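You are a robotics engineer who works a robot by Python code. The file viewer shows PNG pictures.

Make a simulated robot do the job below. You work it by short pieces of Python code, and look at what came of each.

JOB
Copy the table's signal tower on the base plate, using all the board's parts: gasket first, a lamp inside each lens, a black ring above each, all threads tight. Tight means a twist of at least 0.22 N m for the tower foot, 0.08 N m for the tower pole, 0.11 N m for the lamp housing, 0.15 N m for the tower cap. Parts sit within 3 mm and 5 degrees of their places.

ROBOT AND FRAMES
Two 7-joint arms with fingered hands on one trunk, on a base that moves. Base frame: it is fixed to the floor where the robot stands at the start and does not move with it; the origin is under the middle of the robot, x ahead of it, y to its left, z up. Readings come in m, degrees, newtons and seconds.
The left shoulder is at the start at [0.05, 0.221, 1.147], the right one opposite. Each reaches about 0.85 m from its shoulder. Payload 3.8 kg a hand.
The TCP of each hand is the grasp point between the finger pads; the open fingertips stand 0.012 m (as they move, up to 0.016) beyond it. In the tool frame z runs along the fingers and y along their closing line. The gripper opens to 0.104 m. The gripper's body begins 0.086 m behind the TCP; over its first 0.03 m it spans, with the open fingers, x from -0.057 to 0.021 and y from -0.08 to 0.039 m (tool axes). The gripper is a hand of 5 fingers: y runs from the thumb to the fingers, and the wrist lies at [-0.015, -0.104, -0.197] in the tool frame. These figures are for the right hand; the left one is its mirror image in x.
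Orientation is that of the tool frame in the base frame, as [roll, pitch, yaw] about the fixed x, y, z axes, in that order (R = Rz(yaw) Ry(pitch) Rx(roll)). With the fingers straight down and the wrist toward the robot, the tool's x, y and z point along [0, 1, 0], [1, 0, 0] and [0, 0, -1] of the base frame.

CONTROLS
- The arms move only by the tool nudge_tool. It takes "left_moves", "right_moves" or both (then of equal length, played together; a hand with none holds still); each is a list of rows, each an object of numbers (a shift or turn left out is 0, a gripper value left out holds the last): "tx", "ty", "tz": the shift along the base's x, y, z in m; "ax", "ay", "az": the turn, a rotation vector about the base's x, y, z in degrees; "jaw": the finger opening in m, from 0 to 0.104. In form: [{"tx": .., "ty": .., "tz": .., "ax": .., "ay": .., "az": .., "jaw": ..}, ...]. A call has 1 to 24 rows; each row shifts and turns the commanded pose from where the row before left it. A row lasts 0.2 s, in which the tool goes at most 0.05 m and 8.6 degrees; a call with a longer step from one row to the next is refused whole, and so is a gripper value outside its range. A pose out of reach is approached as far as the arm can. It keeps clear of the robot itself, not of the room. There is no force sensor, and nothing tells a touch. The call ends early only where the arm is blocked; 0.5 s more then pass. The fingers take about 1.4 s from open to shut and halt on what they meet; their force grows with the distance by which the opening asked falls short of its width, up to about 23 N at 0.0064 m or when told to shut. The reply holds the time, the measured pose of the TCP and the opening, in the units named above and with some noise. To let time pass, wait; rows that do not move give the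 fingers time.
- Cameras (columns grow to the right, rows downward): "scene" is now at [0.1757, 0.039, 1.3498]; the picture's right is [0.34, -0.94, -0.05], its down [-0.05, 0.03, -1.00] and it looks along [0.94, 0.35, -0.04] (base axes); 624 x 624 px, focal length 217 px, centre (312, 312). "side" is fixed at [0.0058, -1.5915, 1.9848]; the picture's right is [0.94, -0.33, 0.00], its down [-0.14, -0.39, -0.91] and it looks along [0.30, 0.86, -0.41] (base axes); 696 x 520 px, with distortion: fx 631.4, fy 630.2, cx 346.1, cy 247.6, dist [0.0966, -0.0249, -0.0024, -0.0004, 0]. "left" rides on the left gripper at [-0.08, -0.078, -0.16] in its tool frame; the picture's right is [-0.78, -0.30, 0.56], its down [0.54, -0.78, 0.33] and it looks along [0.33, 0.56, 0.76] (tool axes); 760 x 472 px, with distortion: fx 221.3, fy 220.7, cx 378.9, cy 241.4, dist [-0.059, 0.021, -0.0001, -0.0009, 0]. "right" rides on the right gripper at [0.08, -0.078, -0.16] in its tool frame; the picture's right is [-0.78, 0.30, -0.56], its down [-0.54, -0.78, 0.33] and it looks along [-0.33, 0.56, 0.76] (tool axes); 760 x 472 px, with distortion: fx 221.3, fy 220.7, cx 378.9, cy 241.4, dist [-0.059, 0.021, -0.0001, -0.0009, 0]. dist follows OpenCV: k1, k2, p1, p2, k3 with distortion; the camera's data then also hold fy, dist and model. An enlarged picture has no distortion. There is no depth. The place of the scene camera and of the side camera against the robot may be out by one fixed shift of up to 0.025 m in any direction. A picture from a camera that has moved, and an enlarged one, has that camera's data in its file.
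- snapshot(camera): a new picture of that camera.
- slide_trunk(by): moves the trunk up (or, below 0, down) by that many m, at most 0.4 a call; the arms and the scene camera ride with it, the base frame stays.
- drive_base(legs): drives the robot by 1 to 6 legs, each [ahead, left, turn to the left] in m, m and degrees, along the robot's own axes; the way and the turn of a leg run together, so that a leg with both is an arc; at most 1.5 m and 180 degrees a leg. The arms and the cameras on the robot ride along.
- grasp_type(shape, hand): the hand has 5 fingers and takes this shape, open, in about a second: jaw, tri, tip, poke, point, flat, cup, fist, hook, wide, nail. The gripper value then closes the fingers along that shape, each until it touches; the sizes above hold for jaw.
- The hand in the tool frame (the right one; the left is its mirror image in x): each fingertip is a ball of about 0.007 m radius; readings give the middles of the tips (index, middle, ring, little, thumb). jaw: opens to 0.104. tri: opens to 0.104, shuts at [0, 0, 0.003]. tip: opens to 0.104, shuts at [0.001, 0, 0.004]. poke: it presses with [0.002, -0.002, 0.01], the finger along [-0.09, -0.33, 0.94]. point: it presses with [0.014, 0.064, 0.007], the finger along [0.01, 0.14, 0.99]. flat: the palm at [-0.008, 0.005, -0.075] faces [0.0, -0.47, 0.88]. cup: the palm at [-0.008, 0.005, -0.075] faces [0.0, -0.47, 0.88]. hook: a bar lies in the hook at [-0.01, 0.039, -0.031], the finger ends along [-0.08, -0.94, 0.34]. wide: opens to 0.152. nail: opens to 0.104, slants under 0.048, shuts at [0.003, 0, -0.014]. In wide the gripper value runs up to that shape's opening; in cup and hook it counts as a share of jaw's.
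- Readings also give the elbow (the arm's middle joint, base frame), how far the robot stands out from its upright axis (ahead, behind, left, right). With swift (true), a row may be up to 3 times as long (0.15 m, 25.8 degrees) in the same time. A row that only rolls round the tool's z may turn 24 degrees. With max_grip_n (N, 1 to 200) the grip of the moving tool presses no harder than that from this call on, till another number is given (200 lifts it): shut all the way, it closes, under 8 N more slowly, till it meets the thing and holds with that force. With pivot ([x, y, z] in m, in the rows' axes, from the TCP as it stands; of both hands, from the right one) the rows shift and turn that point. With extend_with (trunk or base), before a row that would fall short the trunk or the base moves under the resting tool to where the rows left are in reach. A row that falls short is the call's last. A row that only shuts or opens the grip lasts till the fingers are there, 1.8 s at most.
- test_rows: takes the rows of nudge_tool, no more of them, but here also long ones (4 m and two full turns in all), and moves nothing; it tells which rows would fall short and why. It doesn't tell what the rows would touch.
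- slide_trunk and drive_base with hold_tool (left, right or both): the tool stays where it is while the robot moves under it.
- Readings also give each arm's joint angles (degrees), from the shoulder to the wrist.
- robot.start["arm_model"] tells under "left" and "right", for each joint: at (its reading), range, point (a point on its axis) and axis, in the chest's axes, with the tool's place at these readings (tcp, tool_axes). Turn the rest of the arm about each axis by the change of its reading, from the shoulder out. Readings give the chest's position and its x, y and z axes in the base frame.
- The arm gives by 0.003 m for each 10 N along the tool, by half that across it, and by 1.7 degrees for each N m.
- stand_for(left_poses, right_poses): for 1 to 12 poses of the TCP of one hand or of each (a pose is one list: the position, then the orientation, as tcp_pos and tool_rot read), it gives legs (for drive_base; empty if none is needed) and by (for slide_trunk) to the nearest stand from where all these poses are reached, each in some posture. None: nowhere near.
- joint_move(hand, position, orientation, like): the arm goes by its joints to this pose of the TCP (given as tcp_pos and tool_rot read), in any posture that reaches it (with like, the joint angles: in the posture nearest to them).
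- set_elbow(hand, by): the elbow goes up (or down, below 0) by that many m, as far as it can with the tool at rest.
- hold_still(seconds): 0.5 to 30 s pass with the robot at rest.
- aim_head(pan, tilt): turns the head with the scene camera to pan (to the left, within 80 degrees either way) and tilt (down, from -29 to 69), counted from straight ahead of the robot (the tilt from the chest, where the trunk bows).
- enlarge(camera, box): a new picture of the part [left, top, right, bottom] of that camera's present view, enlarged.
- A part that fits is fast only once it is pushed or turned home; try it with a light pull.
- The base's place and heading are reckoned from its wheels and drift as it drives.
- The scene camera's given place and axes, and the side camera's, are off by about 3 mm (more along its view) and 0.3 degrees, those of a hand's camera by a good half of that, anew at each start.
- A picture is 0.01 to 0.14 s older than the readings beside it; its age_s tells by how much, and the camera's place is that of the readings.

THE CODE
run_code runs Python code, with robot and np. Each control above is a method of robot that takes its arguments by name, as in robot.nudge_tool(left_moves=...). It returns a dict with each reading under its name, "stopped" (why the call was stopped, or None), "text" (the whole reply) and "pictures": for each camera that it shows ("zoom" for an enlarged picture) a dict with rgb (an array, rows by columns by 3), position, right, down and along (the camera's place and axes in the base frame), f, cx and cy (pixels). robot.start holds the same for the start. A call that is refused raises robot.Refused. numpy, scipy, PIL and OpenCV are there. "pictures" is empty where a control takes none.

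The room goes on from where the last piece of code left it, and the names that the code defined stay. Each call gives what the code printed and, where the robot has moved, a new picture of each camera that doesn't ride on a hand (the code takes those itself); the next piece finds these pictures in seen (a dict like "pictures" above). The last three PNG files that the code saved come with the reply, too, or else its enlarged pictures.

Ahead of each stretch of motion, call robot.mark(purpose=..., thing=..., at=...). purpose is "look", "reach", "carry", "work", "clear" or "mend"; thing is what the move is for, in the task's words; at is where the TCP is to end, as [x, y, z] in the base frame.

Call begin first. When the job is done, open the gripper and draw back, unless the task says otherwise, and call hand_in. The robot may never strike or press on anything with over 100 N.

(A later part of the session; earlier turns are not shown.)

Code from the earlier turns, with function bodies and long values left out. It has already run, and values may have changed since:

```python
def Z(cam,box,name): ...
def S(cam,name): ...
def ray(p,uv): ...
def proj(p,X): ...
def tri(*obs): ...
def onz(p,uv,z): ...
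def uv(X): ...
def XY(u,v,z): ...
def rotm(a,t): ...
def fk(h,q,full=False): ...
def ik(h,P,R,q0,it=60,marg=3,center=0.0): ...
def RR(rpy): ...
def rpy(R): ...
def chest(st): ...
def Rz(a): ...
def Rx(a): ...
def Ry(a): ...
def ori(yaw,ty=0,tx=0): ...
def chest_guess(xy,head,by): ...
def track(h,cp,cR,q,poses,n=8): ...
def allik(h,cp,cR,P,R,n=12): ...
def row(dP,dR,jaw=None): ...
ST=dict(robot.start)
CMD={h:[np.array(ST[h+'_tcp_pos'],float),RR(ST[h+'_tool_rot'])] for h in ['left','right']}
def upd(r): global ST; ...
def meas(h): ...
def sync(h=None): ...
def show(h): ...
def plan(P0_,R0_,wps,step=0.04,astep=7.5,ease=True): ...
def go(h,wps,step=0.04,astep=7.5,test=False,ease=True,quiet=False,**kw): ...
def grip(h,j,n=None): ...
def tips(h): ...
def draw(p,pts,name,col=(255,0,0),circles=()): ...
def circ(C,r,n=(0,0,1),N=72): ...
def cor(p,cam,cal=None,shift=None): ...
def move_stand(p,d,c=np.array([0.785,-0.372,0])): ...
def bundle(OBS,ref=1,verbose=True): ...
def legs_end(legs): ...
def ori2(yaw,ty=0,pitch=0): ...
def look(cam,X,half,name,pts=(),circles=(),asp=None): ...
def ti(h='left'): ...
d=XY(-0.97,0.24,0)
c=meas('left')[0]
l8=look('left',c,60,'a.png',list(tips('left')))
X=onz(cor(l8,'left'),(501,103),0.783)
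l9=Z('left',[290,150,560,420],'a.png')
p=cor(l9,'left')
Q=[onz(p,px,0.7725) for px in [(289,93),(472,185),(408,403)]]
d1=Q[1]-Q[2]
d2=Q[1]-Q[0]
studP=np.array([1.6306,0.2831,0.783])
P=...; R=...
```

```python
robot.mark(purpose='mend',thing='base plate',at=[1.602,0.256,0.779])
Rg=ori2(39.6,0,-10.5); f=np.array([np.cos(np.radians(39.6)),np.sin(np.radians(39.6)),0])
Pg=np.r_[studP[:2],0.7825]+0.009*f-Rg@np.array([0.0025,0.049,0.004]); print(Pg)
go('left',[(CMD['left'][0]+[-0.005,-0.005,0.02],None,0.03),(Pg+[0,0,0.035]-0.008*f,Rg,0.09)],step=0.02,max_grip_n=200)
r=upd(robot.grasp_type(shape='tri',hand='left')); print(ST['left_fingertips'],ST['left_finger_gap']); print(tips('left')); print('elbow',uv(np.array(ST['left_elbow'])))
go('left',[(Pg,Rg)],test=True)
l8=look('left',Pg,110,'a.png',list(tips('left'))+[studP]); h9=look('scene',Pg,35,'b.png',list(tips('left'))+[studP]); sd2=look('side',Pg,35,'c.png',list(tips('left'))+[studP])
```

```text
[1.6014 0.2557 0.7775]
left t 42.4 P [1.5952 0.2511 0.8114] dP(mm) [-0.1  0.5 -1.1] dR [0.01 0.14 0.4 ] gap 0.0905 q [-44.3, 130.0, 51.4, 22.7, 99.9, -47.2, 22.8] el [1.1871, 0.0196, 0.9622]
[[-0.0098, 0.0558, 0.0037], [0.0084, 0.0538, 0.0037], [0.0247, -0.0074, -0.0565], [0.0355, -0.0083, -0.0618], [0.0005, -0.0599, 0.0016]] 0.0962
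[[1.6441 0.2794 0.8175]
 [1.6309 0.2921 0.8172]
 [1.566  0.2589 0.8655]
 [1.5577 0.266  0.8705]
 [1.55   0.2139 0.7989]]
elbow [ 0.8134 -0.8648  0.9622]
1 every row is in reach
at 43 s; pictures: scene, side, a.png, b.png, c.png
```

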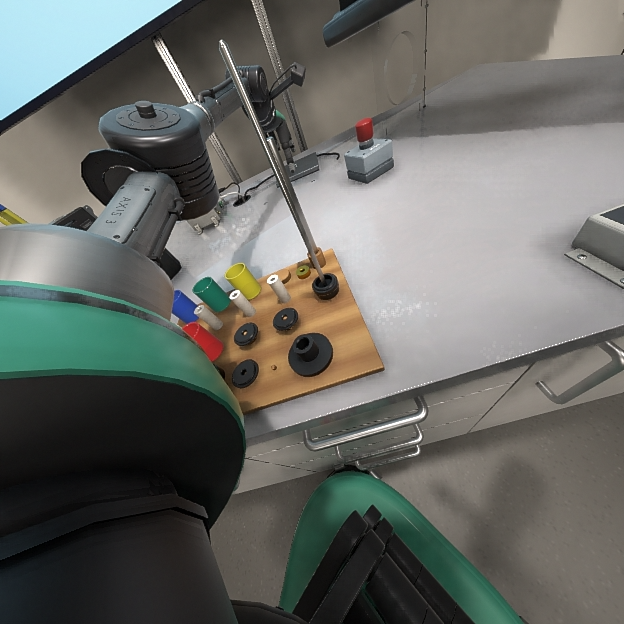

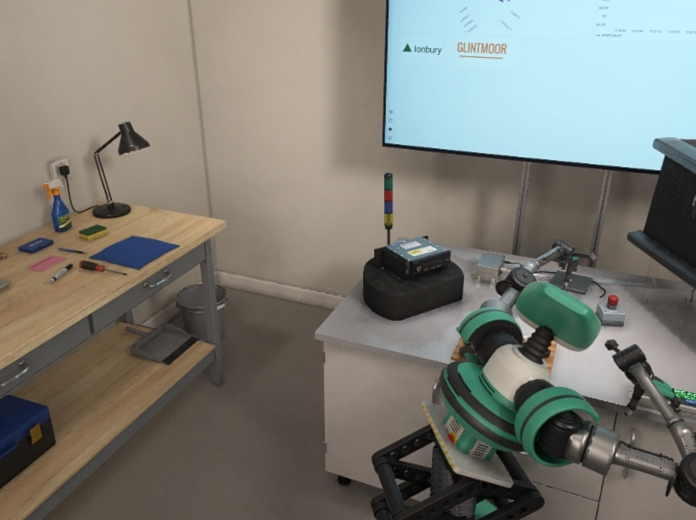

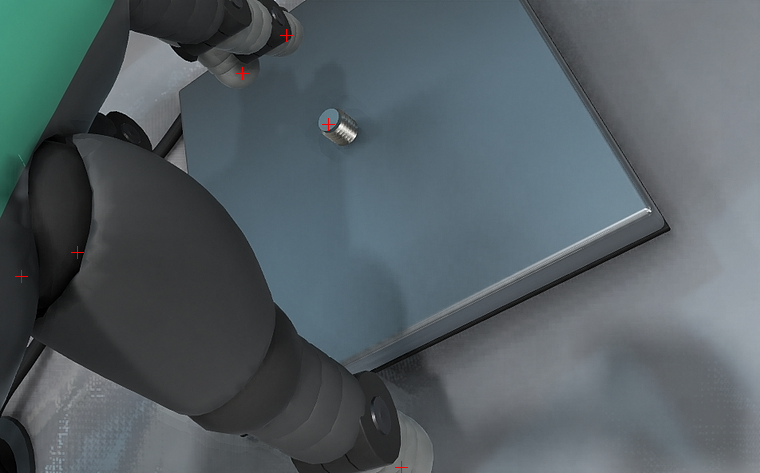

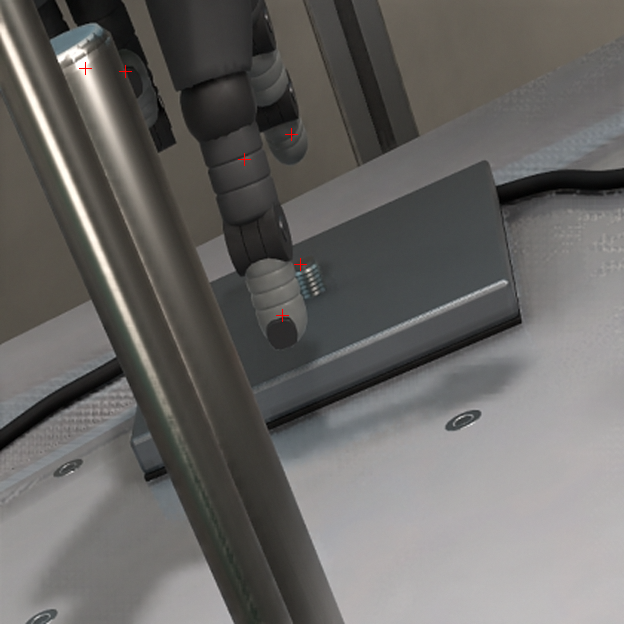

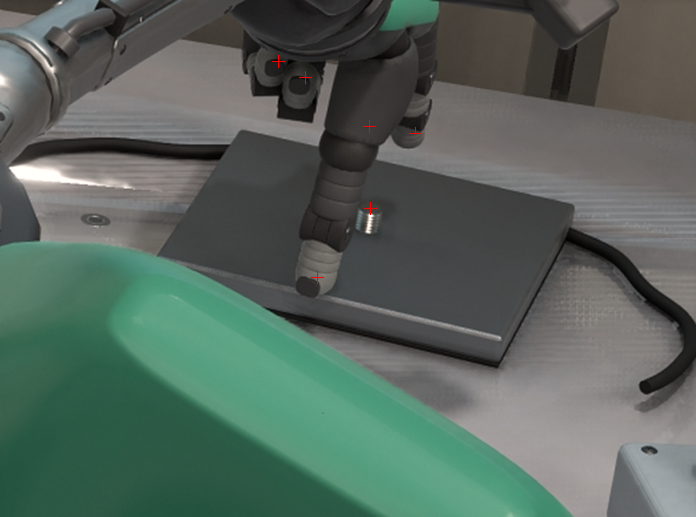

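```python
xt=np.array([-f[1],f[0],0])
Pg=np.r_[studP[:2],0]-0.0375*f+0.0007*xt; Pg[2]=0.779
go('left',[(Pg+[0,0,0.018],Rg,0.086),(Pg,Rg)],step=0.012); print(tips('left')[[0,1,4]], ST['left_fingertips'])
go('left',[(Pg+[0,0,-0.001],Rg,0.074),(Pg+[0,0,-0.0015],Rg,0.06)],step=0.0006,ease=False,max_grip_n=18); print(tips('left')[[0,1,4]], ST['left_fingertips'])
l8=look('left',Pg,110,'a.png',list(tips('left'))+[studP]); h9=look('scene',Pg,28,'b.png',list(tips('left'))+[studP]); sd2=look('side',Pg,28,'c.png',list(tips('left'))+[studP])
```

```text
Traceback (most recent call last):
  File "code41", line 4, in <module>
    go('left',[(Pg+[0,0,0.018],Rg,0.086),(Pg,Rg)],step=0.012); print(tips('left')[[0,1,4]], ST['left_fingertips'])
    ~~^^^^^^^^^^^^^^^^^^^^^^^^^^^^^^^^^^^^^^^^^^^^^^^^^^^^^^^
  File "code12", line 39, in go
    if 'every row' not in t: raise RuntimeError(t)
                             ^^^^^^^^^^^^^^^^^^^^^
RuntimeError: left hand would fall short: row 2 (row 2: the arm is stretched; short by 0.003 m and 0.0 degrees; no clear posture reaches the last pose from here; it does with the base 0.1 m ahead and 0.0 to the left; it does with the tool turned by [19.0, -23.0, 0.0] degrees about the base axes; with extend_with the robot looks for a place from which the rows are in reach)
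at 43 s; pictures: scene, side
```

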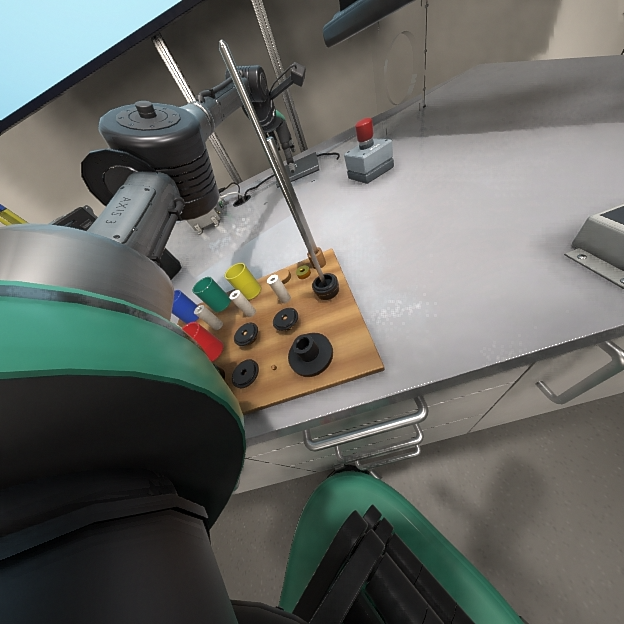

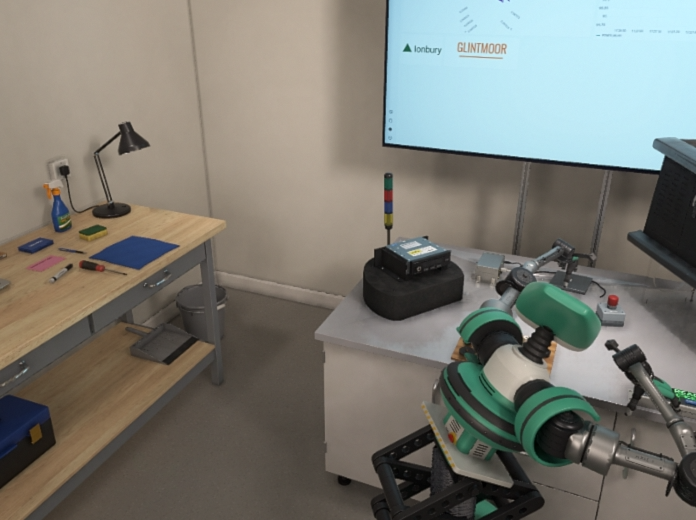

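```python
Pg=np.r_[studP[:2],0]-0.0395*f+0.0007*xt; Pg[2]=0.7795
go('left',[(Pg,Rg,0.09)],step=0.012); print(tips('left')[[0,1,4]], ST['left_fingertips'])
go('left',[(Pg+[0,0,-0.001],Rg,0.076),(Pg+[0,0,-0.002],Rg,0.06)],step=0.0006,ease=False,max_grip_n=18); print(tips('left')[[0,1,4]], ST['left_fingertips'])
l8=look('left',Pg,110,'a.png',list(tips('left'))+[studP]); h9=look('scene',Pg,28,'b.png',list(tips('left'))+[studP]); sd2=look('side',Pg,28,'c.png',list(tips('left'))+[studP])
```

```text
left t 44.7 P [1.5977 0.2564 0.7801] dP(mm) [-2.  -2.1  0.6] dR [-0.42  0.04  0.3 ] gap 0.0932 q [-54.3, 135.0, 54.1, 10.0, 109.2, -45.3, 15.3] el [1.2069, -0.0023, 0.9342]
[[1.6421 0.2827 0.7844]
 [1.6317 0.2968 0.7847]
 [1.562  0.2258 0.7679]] [[-0.0083, 0.0509, 0.0048], [0.0092, 0.052, 0.0046], [0.0251, -0.0077, -0.0552], [0.0371, -0.0083, -0.0626], [-0.0005, -0.0484, 0.0037]]
left t 46.8 P [1.6    0.2556 0.7788] dP(mm) [ 0.3 -2.9  1.3] dR [ 0.06 -0.08 -0.  ] gap 0.0504 q [-50.4, 133.6, 45.0, 14.7, 114.0, -43.7, 17.3] el [1.2033, 0.0054, 0.9361]
[[1.6309 0.2685 0.7809]
 [1.6135 0.2782 0.7811]
 [1.5721 0.2337 0.7686]] [[-0.0098, 0.0319, 0.0038], [0.0088, 0.0248, 0.0023], [0.024, -0.0063, -0.0645], [0.0351, -0.0057, -0.0687], [0.0009, -0.0367, 0.0035]]
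at 47 s; pictures: scene, side, a.png, b.png, c.png
```

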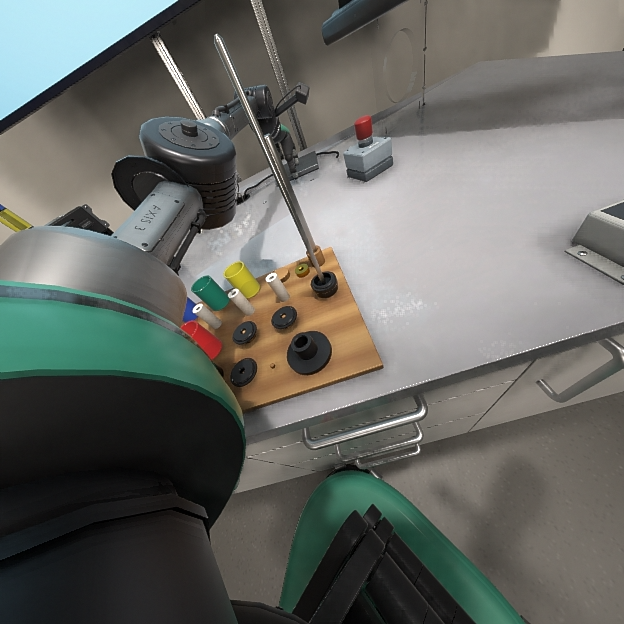

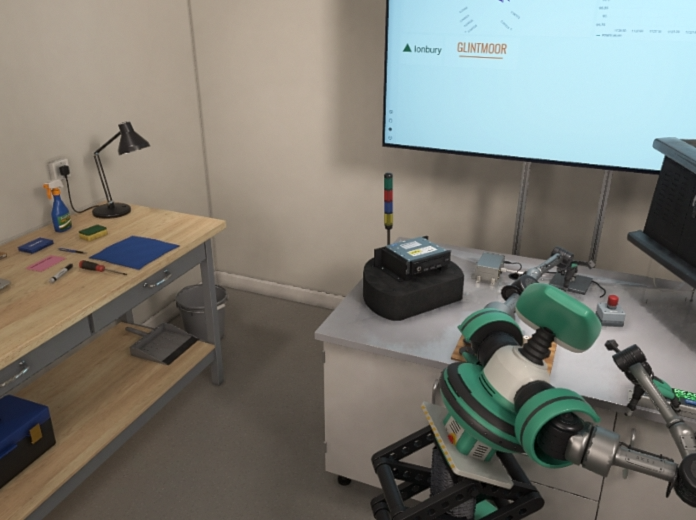

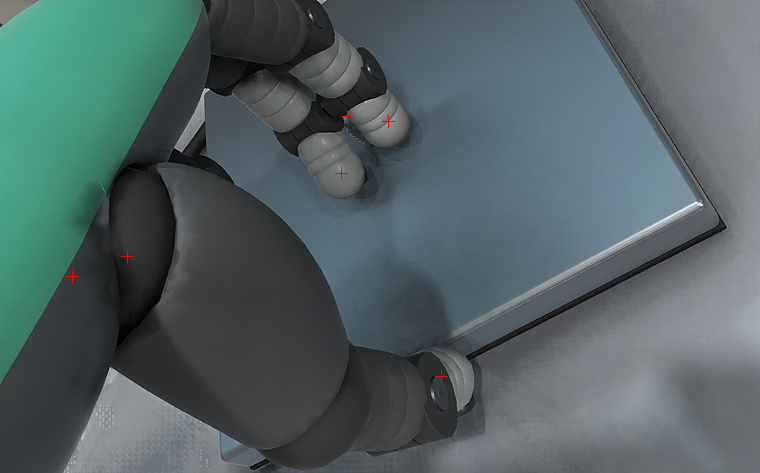

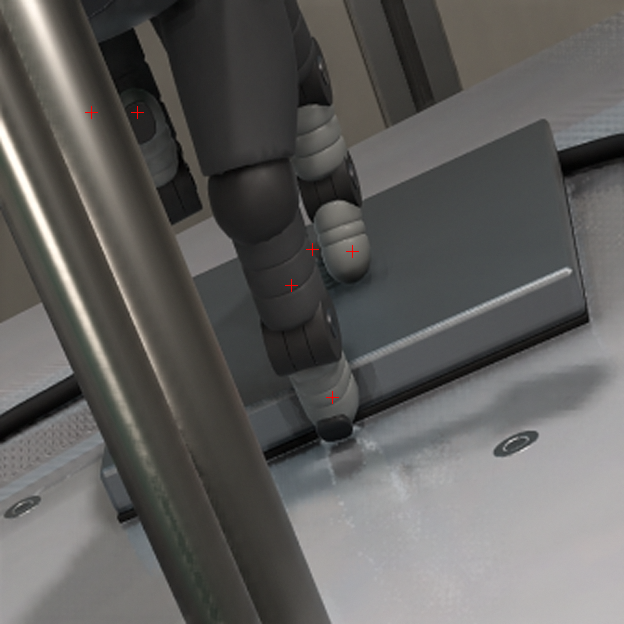

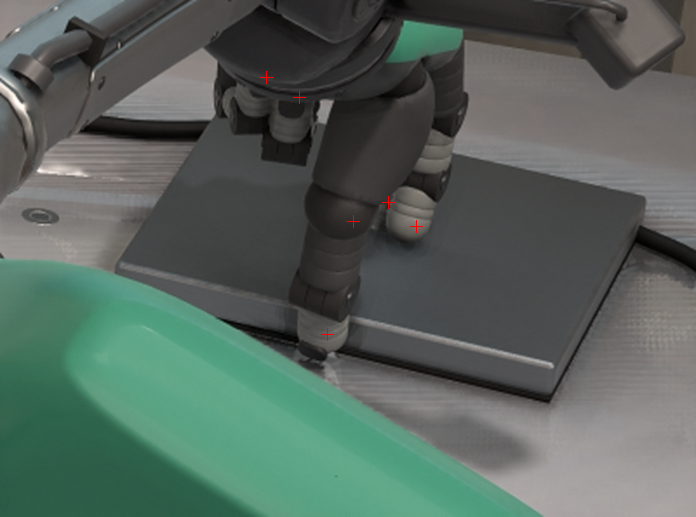

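```python
Rw=ori2(-50.4,47,0)
P=CMD['left'][0]
for ty in [42,45,48,51]:
    Rw=ori2(-50.4,ty,0); Pw=np.r_[studP[:2],0.7665]-0.055*f-Rw@np.array([-0.003,0,-0.013])
    rows,_=plan(*CMD['left'],[(P+[0,0,0.015]-0.006*f,None),(P+[0,0,0.045]-0.06*f,ori2(5,20,0)),(Pw+[0,0,0.035]-0.01*f,Rw),(Pw,Rw)]); print(ty,len(rows),Pw,robot.test_rows(left_moves=rows)['text'].split('\n')[0][:250])
cp,cR=chest(ST)
o=track('left',cp,cR,np.array(ST['left_joint angles']),[(P+[0,0,0.045]-0.06*f,ori2(5,20,0)),(Pw+[0,0,0.035]-0.01*f,Rw),(Pw,Rw)])
for q,e in o: print(q.round(),e,uv(cp+cR@fk('left',q,True)[2][3]))
```

```text
42 16 [1.5966 0.255  0.7588] left hand would fall short: row 16 (row 16: the arm is stretched; short by 0.015 m and 0.0 degrees; no clear posture reaches the last pose from here; it does with the base 0.1 m ahead and 0.0 to the left; it does with the tool turned by [26.0, -6.0, 
45 16 [1.5969 0.2553 0.7594] every row is in reach
48 16 [1.5972 0.2555 0.76  ] every row is in reach
51 16 [1.5975 0.2557 0.7607] every row is in reach
[-26. 122.  39.  45. 102. -52. -11.] 7.683980965868497e-05 [ 0.8086 -0.8085  0.9938]
[ -47.  110.   66.   41.  140.  -39. -111.] 0.00016729406885547125 [ 0.8163 -0.7737  0.9336]
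[ -56.  114.   70.   32.  149.  -39. -120.] 0.00016729406885547125 [ 0.8202 -0.7962  0.917 ]
at 47 s; pictures: scene, side
```

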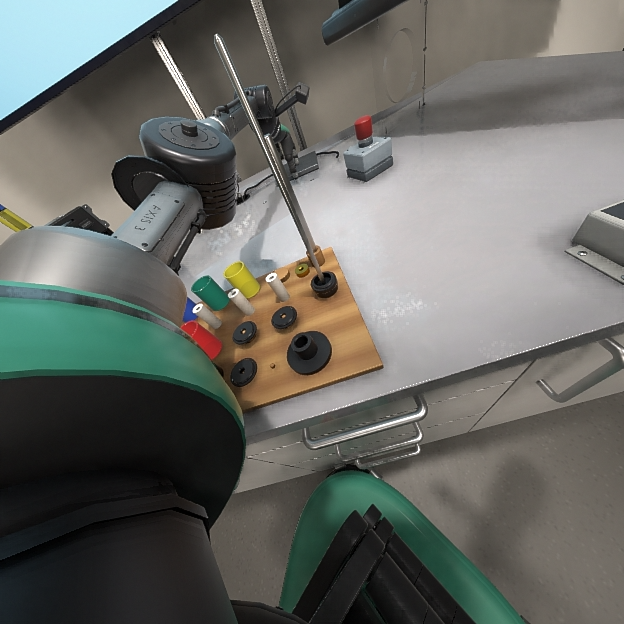

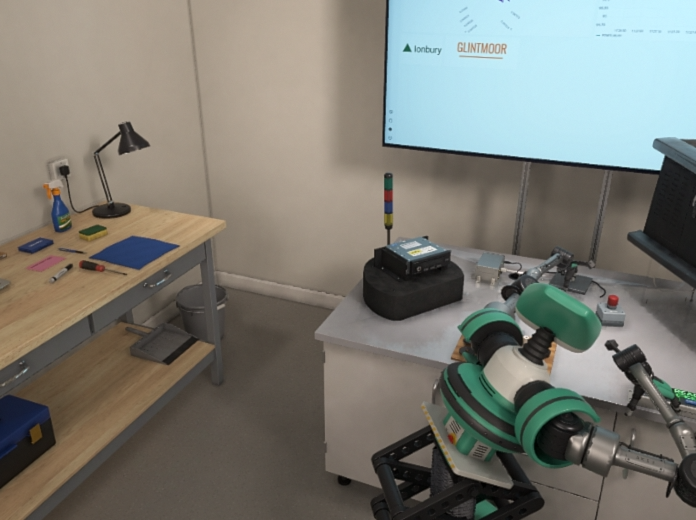

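```python
robot.mark(purpose='mend',thing='base plate',at=[1.597,0.255,0.76])
Rw=ori2(-50.4,46,0); Pw=np.r_[studP[:2],0.7665]-0.055*f-Rw@np.array([-0.003,0,-0.013])
go('left',[(P+[0,0,0.004]-0.002*f,None,0.085)],step=0.001,ease=False,quiet=True)
go('left',[(P+[0,0,0.022]-0.01*f,None,0.1),(P+[0,0,0.05]-0.05*f,ori2(5,20,0)),(Pw+[0,0,0.04]-0.012*f,Rw)],step=0.02,max_grip_n=200)
r=upd(robot.grasp_type(shape='wide',hand='left')); print(ST['left_fingertips'],ST['left_finger_gap']); print(tips('left')); print('elbow',uv(np.array(ST['left_elbow'])))
l8=S('left','a.png'); h9=look('scene',Pw,60,'b.png',list(tips('left'))+[studP]); sd2=look('side',Pw,45,'c.png',list(tips('left'))+[studP])
```

```text
left t 52.7 P [1.5864 0.248  0.7965] dP(mm) [-1.4  0.3 -3.1] dR [-0.26 -0.34  0.07] gap 0.1006 q [-47.0, 113.0, 67.3, 35.0, 138.9, -45.5, -108.2] el [1.1352, 0.0764, 0.9396]
[[-0.0058, 0.0808, -0.0128], [0.0107, 0.0811, -0.0126], [0.03, 0.0745, -0.0114], [0.0465, 0.0702, -0.0289], [0.0015, -0.0828, -0.0143]] 0.1492
[[1.628  0.1771 0.8019]
 [1.637  0.1843 0.8136]
 [1.6437 0.1986 0.8267]
 [1.6399 0.2013 0.8506]
 [1.5265 0.3056 0.8068]]
elbow [ 0.8205 -0.7882  0.9396]
at 54 s; pictures: scene, side, a.png, b.png, c.png
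```

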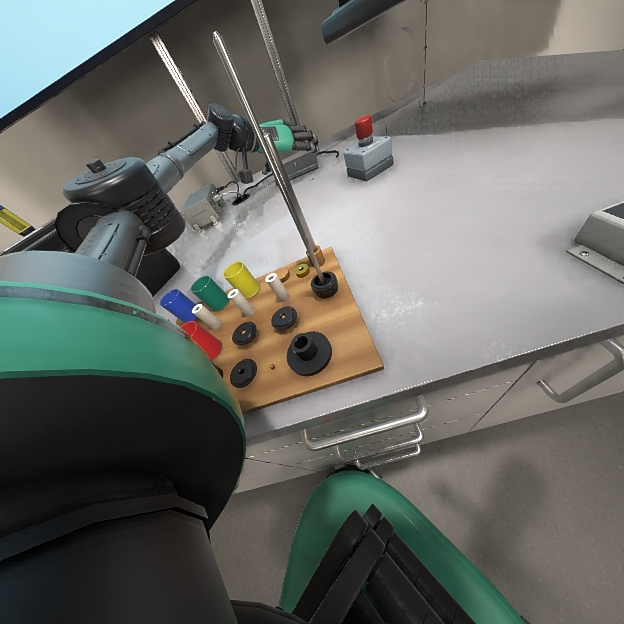

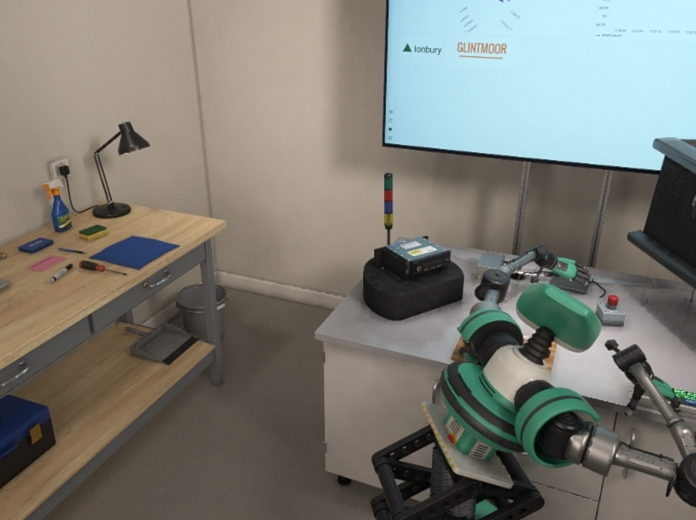

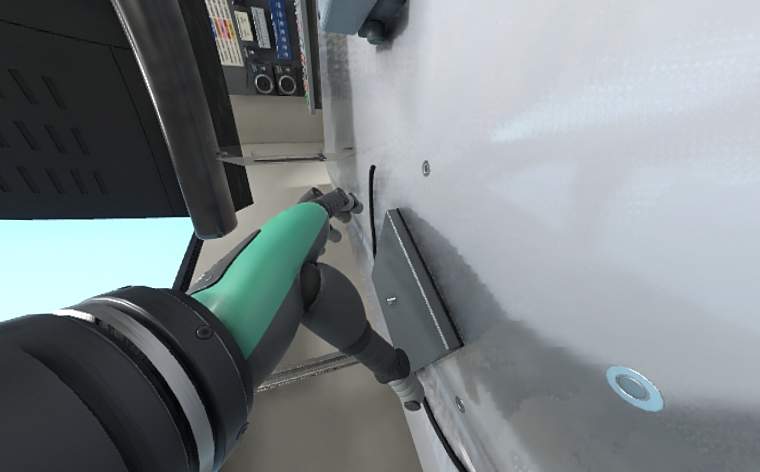

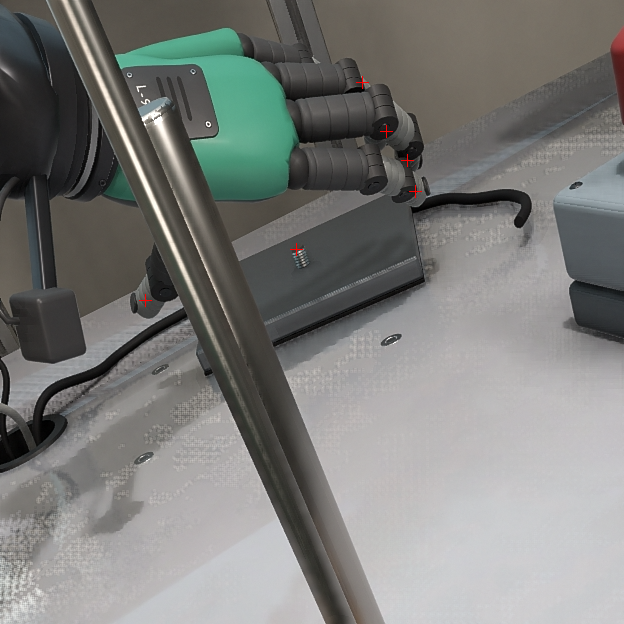

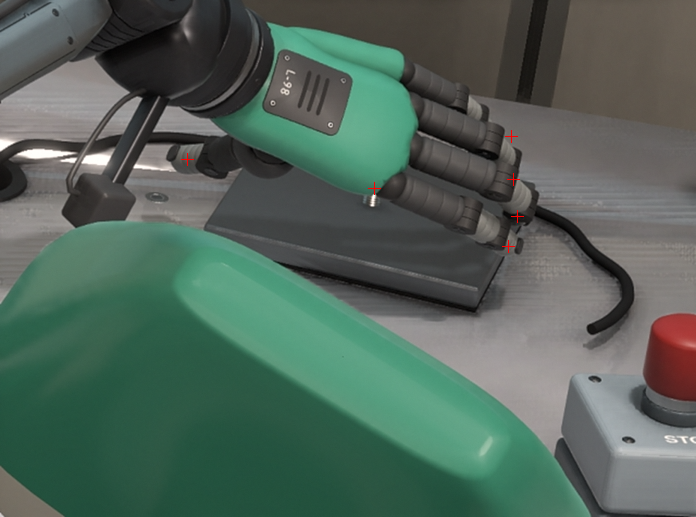

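```python
la=Z('left',[345,180,455,250],'a.png'); lb=Z('left',[380,285,490,385],'b.png'); hc=look('scene',studP,30,'c.png')
```

```text
at 54 s; pictures: a.png, b.png, c.png
```

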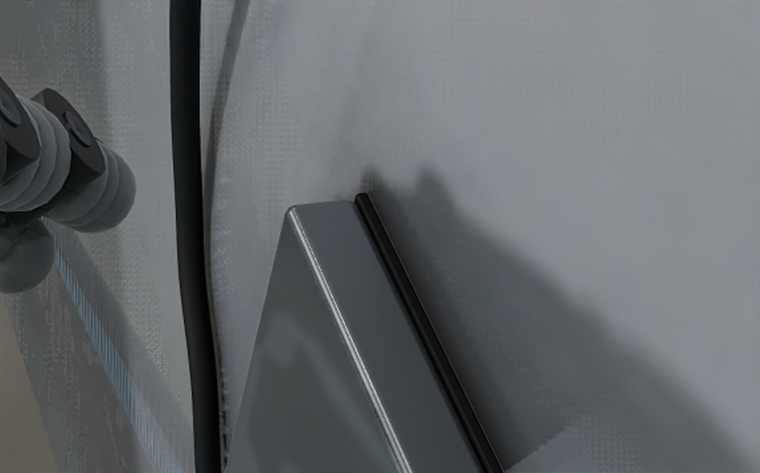

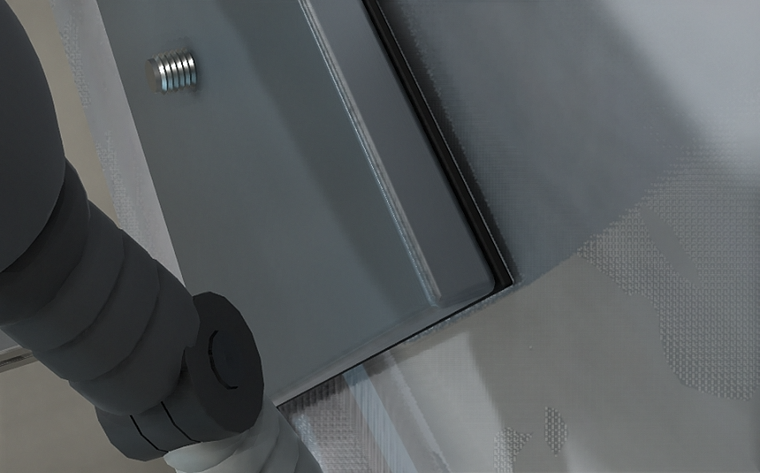

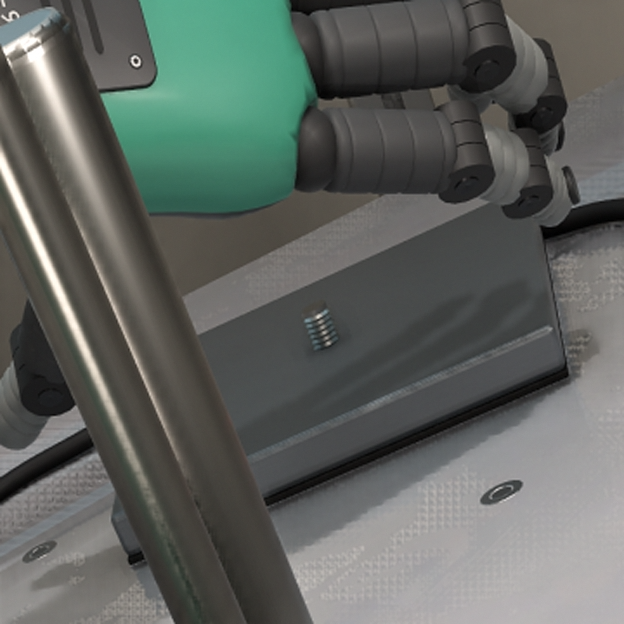

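```python
for z in [0.755,0.757,0.759,0.761]:
    a=onz(cor(la,'left'),(367,193),z); b=onz(cor(lb,'left'),(513,283),z); d=a-b
    print(z,a,b,np.linalg.norm(d).round(4),np.degrees(np.arctan2(d[1],d[0])).round(1),(a+b)/2+0.0705*f)
for z in [0.770,0.772,0.774,0.776]:
    a=onz(cor(la,'left'),(289,206),z); b=onz(cor(lb,'left'),(433,308),z); d=a-b
    print(z,a,b,np.linalg.norm(d).round(4),np.degrees(np.arctan2(d[1],d[0])).round(1),(a+b)/2+0.07*f)
print([onz(cor(lb,'left'),(156,75),z) for z in (0.783,0.785)])
```

```text
0.755 [1.6333 0.1833 0.755 ] [1.5392 0.2965 0.755 ] 0.1472 -50.3 [1.6406 0.2848 0.755 ]
0.757 [1.6285 0.1837 0.757 ] [1.5364 0.2944 0.757 ] 0.1441 -50.3 [1.6368 0.284  0.757 ]
0.759 [1.6237 0.184  0.759 ] [1.5336 0.2924 0.759 ] 0.141 -50.3 [1.633  0.2831 0.759 ]
0.761 [1.6189 0.1844 0.761 ] [1.5308 0.2904 0.761 ] 0.1379 -50.3 [1.6292 0.2823 0.761 ]
0.77 [1.6301 0.1842 0.77  ] [1.5394 0.2962 0.77  ] 0.1441 -51.0 [1.6386 0.2848 0.77  ]
0.772 [1.6244 0.1846 0.772 ] [1.536  0.2938 0.772 ] 0.1405 -51.0 [1.6342 0.2838 0.772 ]
0.774 [1.6188 0.185  0.774 ] [1.5327 0.2914 0.774 ] 0.1369 -51.0 [1.6297 0.2828 0.774 ]
0.776 [1.6132 0.1854 0.776 ] [1.5293 0.289  0.776 ] 0.1333 -51.0 [1.6252 0.2818 0.776 ]
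[array([1.6307, 0.2825, 0.783 ]), array([1.624, 0.28 , 0.785])]
at 54 s; pictures: none, as the robot has not moved
```

```python
studP=np.array([1.6308,0.2828,0.783])
Ti=np.array([-0.0058,0.0808,-0.0128]); Tt=np.array([0.0015,-0.0828,-0.0143])
for s in [2.0,-2.0]:
    R=rotm(f,np.radians(s))@ori2(-51.5,46,0); print(s,R@Ti,R@Tt)
Rw=min([rotm(f,np.radians(s))@ori2(-51.5,46,0) for s in (1.9,-1.9)],key=lambda R:abs((R@(Ti-Tt))[2]))
Pw=np.r_[studP[:2],0.770]-0.053*f-Rw@((Ti+Tt)/2); print(Pw)
for T in (Ti,Tt):
    w=Pw+Rw@T-studP; print('along',w@f,'lat',w@xt,'z',(Pw+Rw@T)[2])
go('left',[(Pw+[0,0,0.02]-0.003*f,Rw,0.152),(Pw,Rw)],step=0.012); print(tips('left')[[0,1,4]], ST['left_fingertips'])
l8=look('left',Pw,150,'a.png',list(tips('left'))+[studP]); h9=look('scene',Pw,50,'b.png',list(tips('left'))+[studP]); sd2=look('side',Pw,45,'c.png',list(tips('left'))+[studP])
```

```text
2.0 [ 0.04   -0.0716  0.0019] [-0.0585  0.0587  0.0139]
-2.0 [ 0.0398 -0.0713  0.0075] [-0.059   0.0593  0.0081]
[1.5995 0.255  0.7622]
along -0.05656598115194222 lat -0.08180598976505184 z 0.7695654692367435
along -0.04943401884805794 lat 0.08180598976505196 z 0.7704345307632565
left t 55.2 P [1.5968 0.2538 0.7629] dP(mm) [-2.7 -1.2  0.7] dR [0.16 0.28 0.55] gap 0.1517 q [-59.1, 121.8, 74.0, 16.6, 150.8, -50.5, -120.0] el [1.1728, 0.0456, 0.9084]
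[[1.6373 0.1811 0.7709]
 [1.6472 0.1886 0.782 ]
 [1.5379 0.3128 0.7737]] [[-0.0059, 0.0822, -0.0143], [0.0107, 0.0829, -0.0131], [0.0276, 0.0829, -0.0167], [0.046, 0.078, -0.0378], [0.0035, -0.0826, -0.0153]]
at 55 s; pictures: scene, side, a.png, b.png, c.png
```

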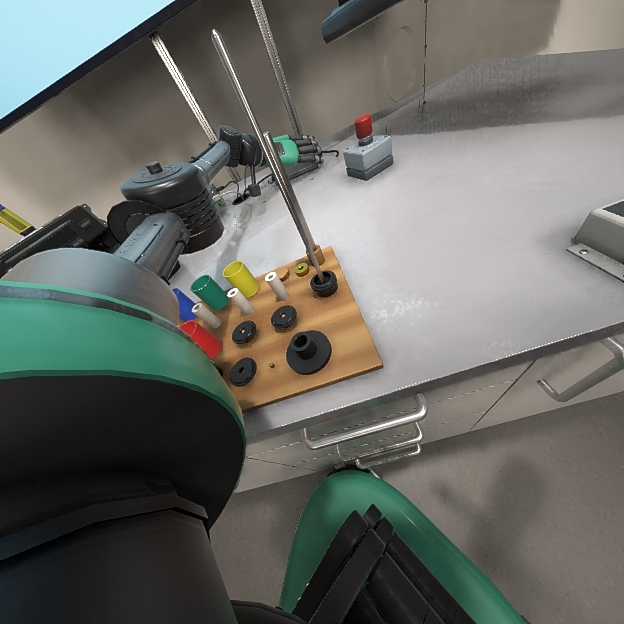

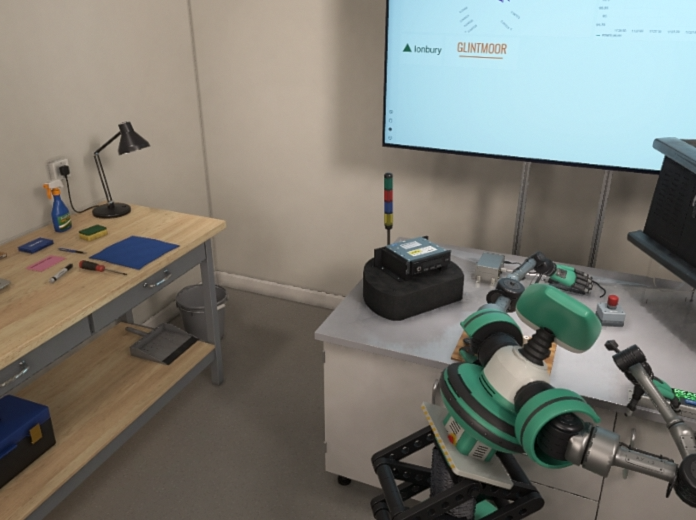

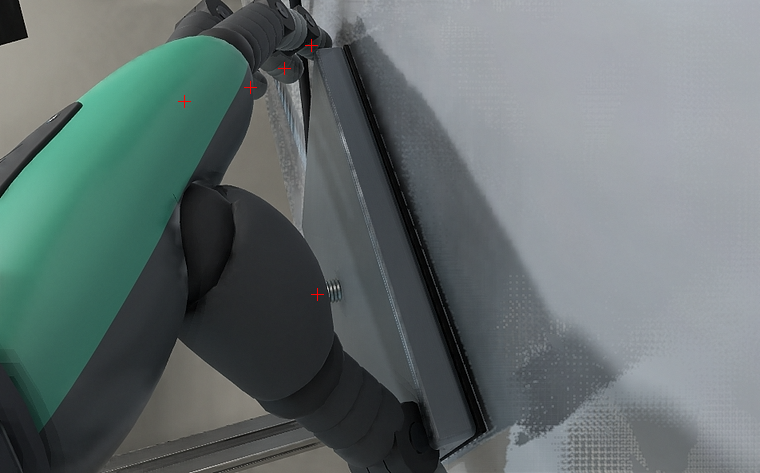

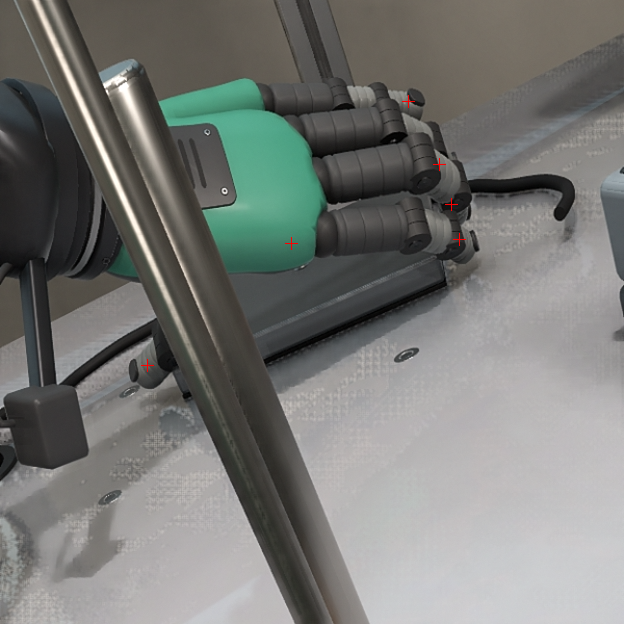

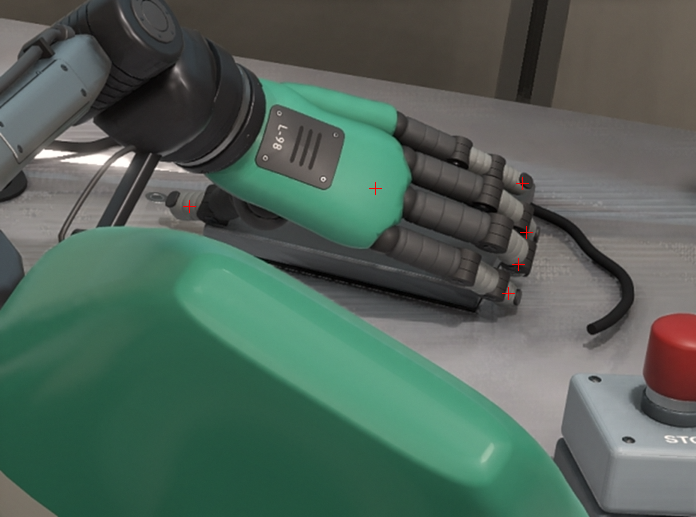

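```python
go('left',[(Pw+[0,0,-0.003]+0.002*f,Rw)],step=0.004); print(tips('left')[[0,1,4]], ST['left_fingertips'])
grip('left',0.122); print(tips('left')[[0,1,4]])
la=look('left',tips('left')[4],50,'a.png',list(tips('left'))); lb=look('left',tips('left')[0],40,'b.png',list(tips('left'))); h9=look('scene',Pw,40,'c.png',list(tips('left'))+[studP])
```

```text
Traceback (most recent call last):
  File "code48", line 2, in <module>
    go('left',[(Pw+[0,0,-0.003]+0.002*f,Rw)],step=0.004); print(tips('left')[[0,1,4]], ST['left_fingertips'])
    ~~^^^^^^^^^^^^^^^^^^^^^^^^^^^^^^^^^^^^^^^^^^^^^^^^^^
  File "code12", line 39, in go
    if 'every row' not in t: raise RuntimeError(t)
                             ^^^^^^^^^^^^^^^^^^^^^
RuntimeError: left hand would fall short: row 1 (row 1: the arm is stretched; short by 0.004 m and 0.0 degrees; no clear posture reaches the last pose from here; it does with the base 0.1 m ahead and 0.0 to the left; it does with the tool turned by [24.0, -7.0, 16.0] degrees about the base axes; with extend_with the robot looks for a place from which the rows are in reach)
at 55 s; pictures: scene, side
```

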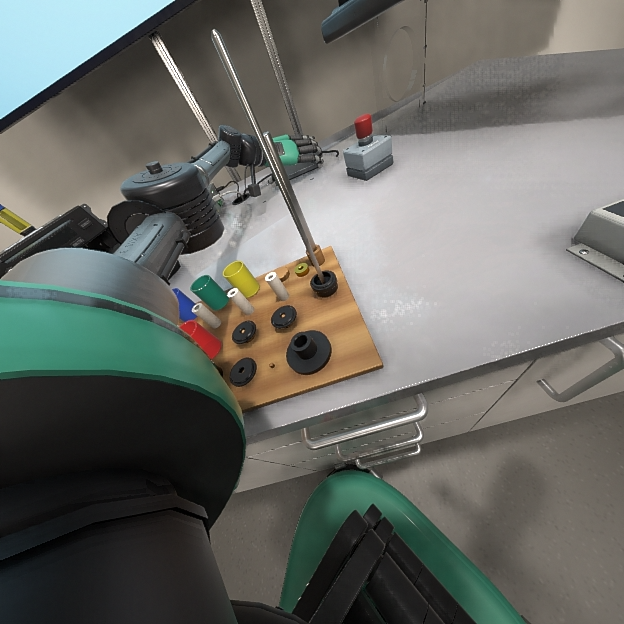

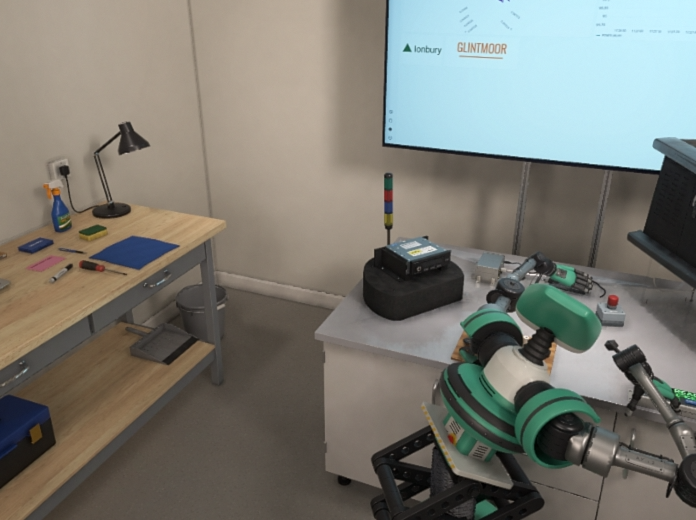

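```python
mid=(Ti+Tt)/2
Rw2=Rw@Ry(1.5); Pw2=Pw+Rw@mid-Rw2@mid+[0,0,-0.003]
go('left',[(Pw2,Rw2)],step=0.004); print(tips('left')[[0,1,4]], ST['left_fingertips'])
grip('left',0.122); print(tips('left')[[0,1,4]])
la=look('left',tips('left')[4],50,'a.png',list(tips('left'))); lb=look('left',tips('left')[0],40,'b.png',list(tips('left'))); h9=look('scene',Pw,40,'c.png',list(tips('left'))+[studP])
```

```text
left t 56.0 P [1.5966 0.2551 0.7635] dP(mm) [-3.1 -0.1  4. ] dR [0.7  0.33 0.25] gap 0.1514 q [-58.5, 119.5, 73.6, 21.2, 149.9, -47.4, -120.2] el [1.1638, 0.0557, 0.9125]
[[1.6366 0.182  0.7704]
 [1.6463 0.1892 0.7819]
 [1.536  0.3144 0.7722]] [[-0.0059, 0.0822, -0.0143], [0.0107, 0.0829, -0.0131], [0.0276, 0.0829, -0.0167], [0.046, 0.078, -0.0378], [0.0008, -0.084, -0.0145]]
left t 57.0 P [1.5964 0.2565 0.7667] dP(mm) [-3.3  1.3  7.2] dR [ 0.19 -0.1   0.71] gap 0.1365 q [-58.3, 118.8, 73.7, 22.3, 150.0, -46.6, -119.8] el [1.1596, 0.0527, 0.9103]
tips [[-0.0061, 0.0809, -0.0117], [0.0124, 0.0746, -0.005], [0.0277, 0.0677, -0.0041], [0.0429, 0.0637, -0.0239], [0.0016, -0.0765, -0.0079]]
[[1.6376 0.1859 0.7726]
 [1.6469 0.202  0.7816]
 [1.5442 0.3129 0.7708]]
at 57 s; pictures: scene, side, a.png, b.png, c.png
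```

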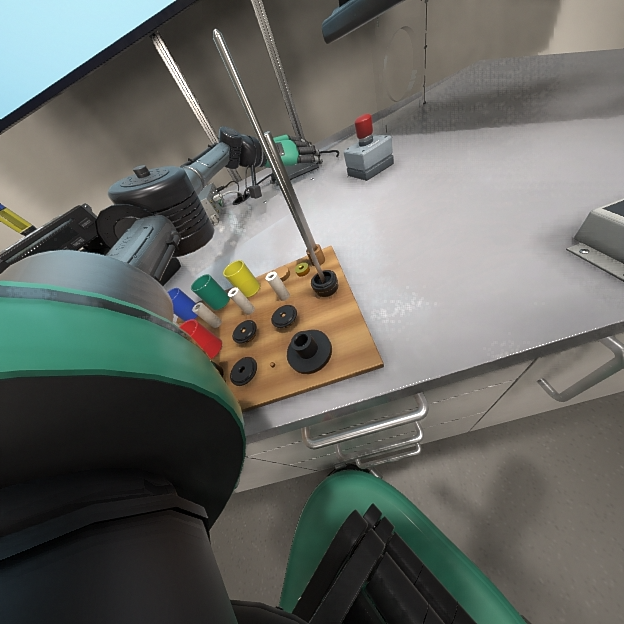

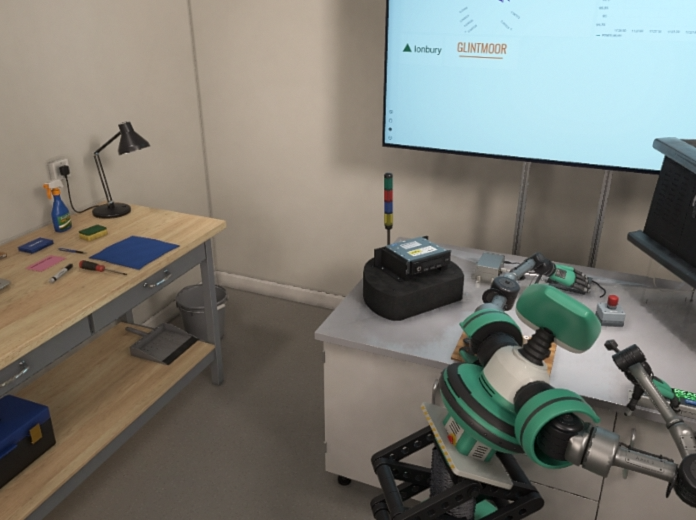

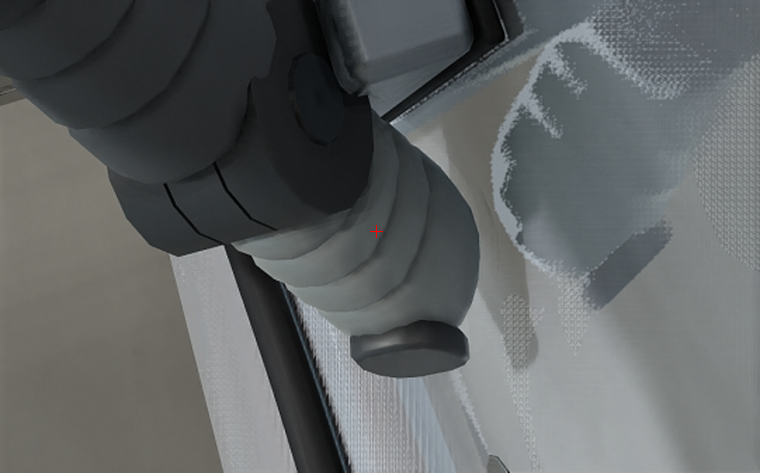

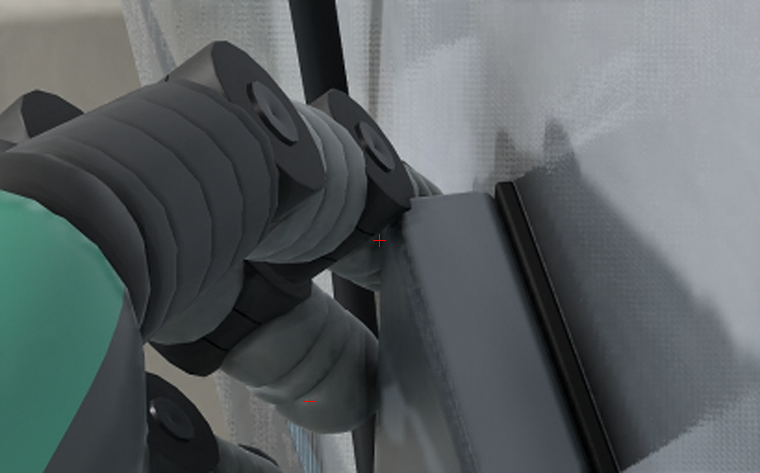

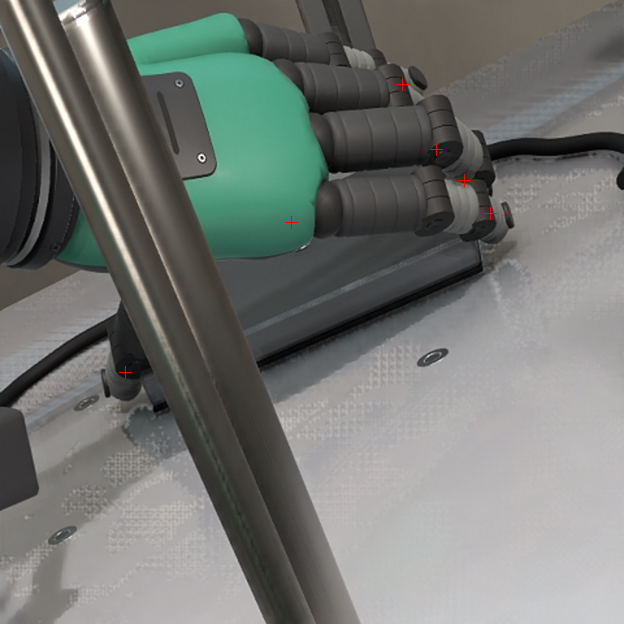

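```python
robot.mark(purpose='work',thing='base plate',at=list(XY(1.12,-0.97,0.765)))
P,R=CMD['left']
go('left',[(P+[0,0,0.004]-0.003*f,R),(P+[0,0,0.004]-0.02*f,R)],step=0.004); print(tips('left')[[0,1,4]],ST['left_fingertips'])
c=meas('left')[0]
l8=look('left',c,170,'a.png',list(tips('left'))+[studP]); h9=look('scene',c,45,'b.png',list(tips('left'))+[studP]); sd2=look('side',Pw,45,'c.png',list(tips('left'))+[studP])
```

```text
left t 58.9 P [1.5847 0.2411 0.7659] dP(mm) [ 0.4 -1.3  2.4] dR [-0.05 -0.44  0.37] gap 0.1373 q [-51.7, 108.9, 70.0, 41.5, 142.7, -39.7, -112.3] el [1.1198, 0.0901, 0.9215]
[[1.6244 0.1791 0.771 ]
 [1.632  0.1911 0.7794]
 [1.5334 0.2998 0.7754]] [[-0.0037, 0.0733, -0.0074], [0.0117, 0.0691, -0.0032], [0.0281, 0.0669, -0.0038], [0.0429, 0.0637, -0.0239], [0.0072, -0.0775, -0.0107]]
at 59 s; pictures: scene, side, a.png, b.png, c.png
```

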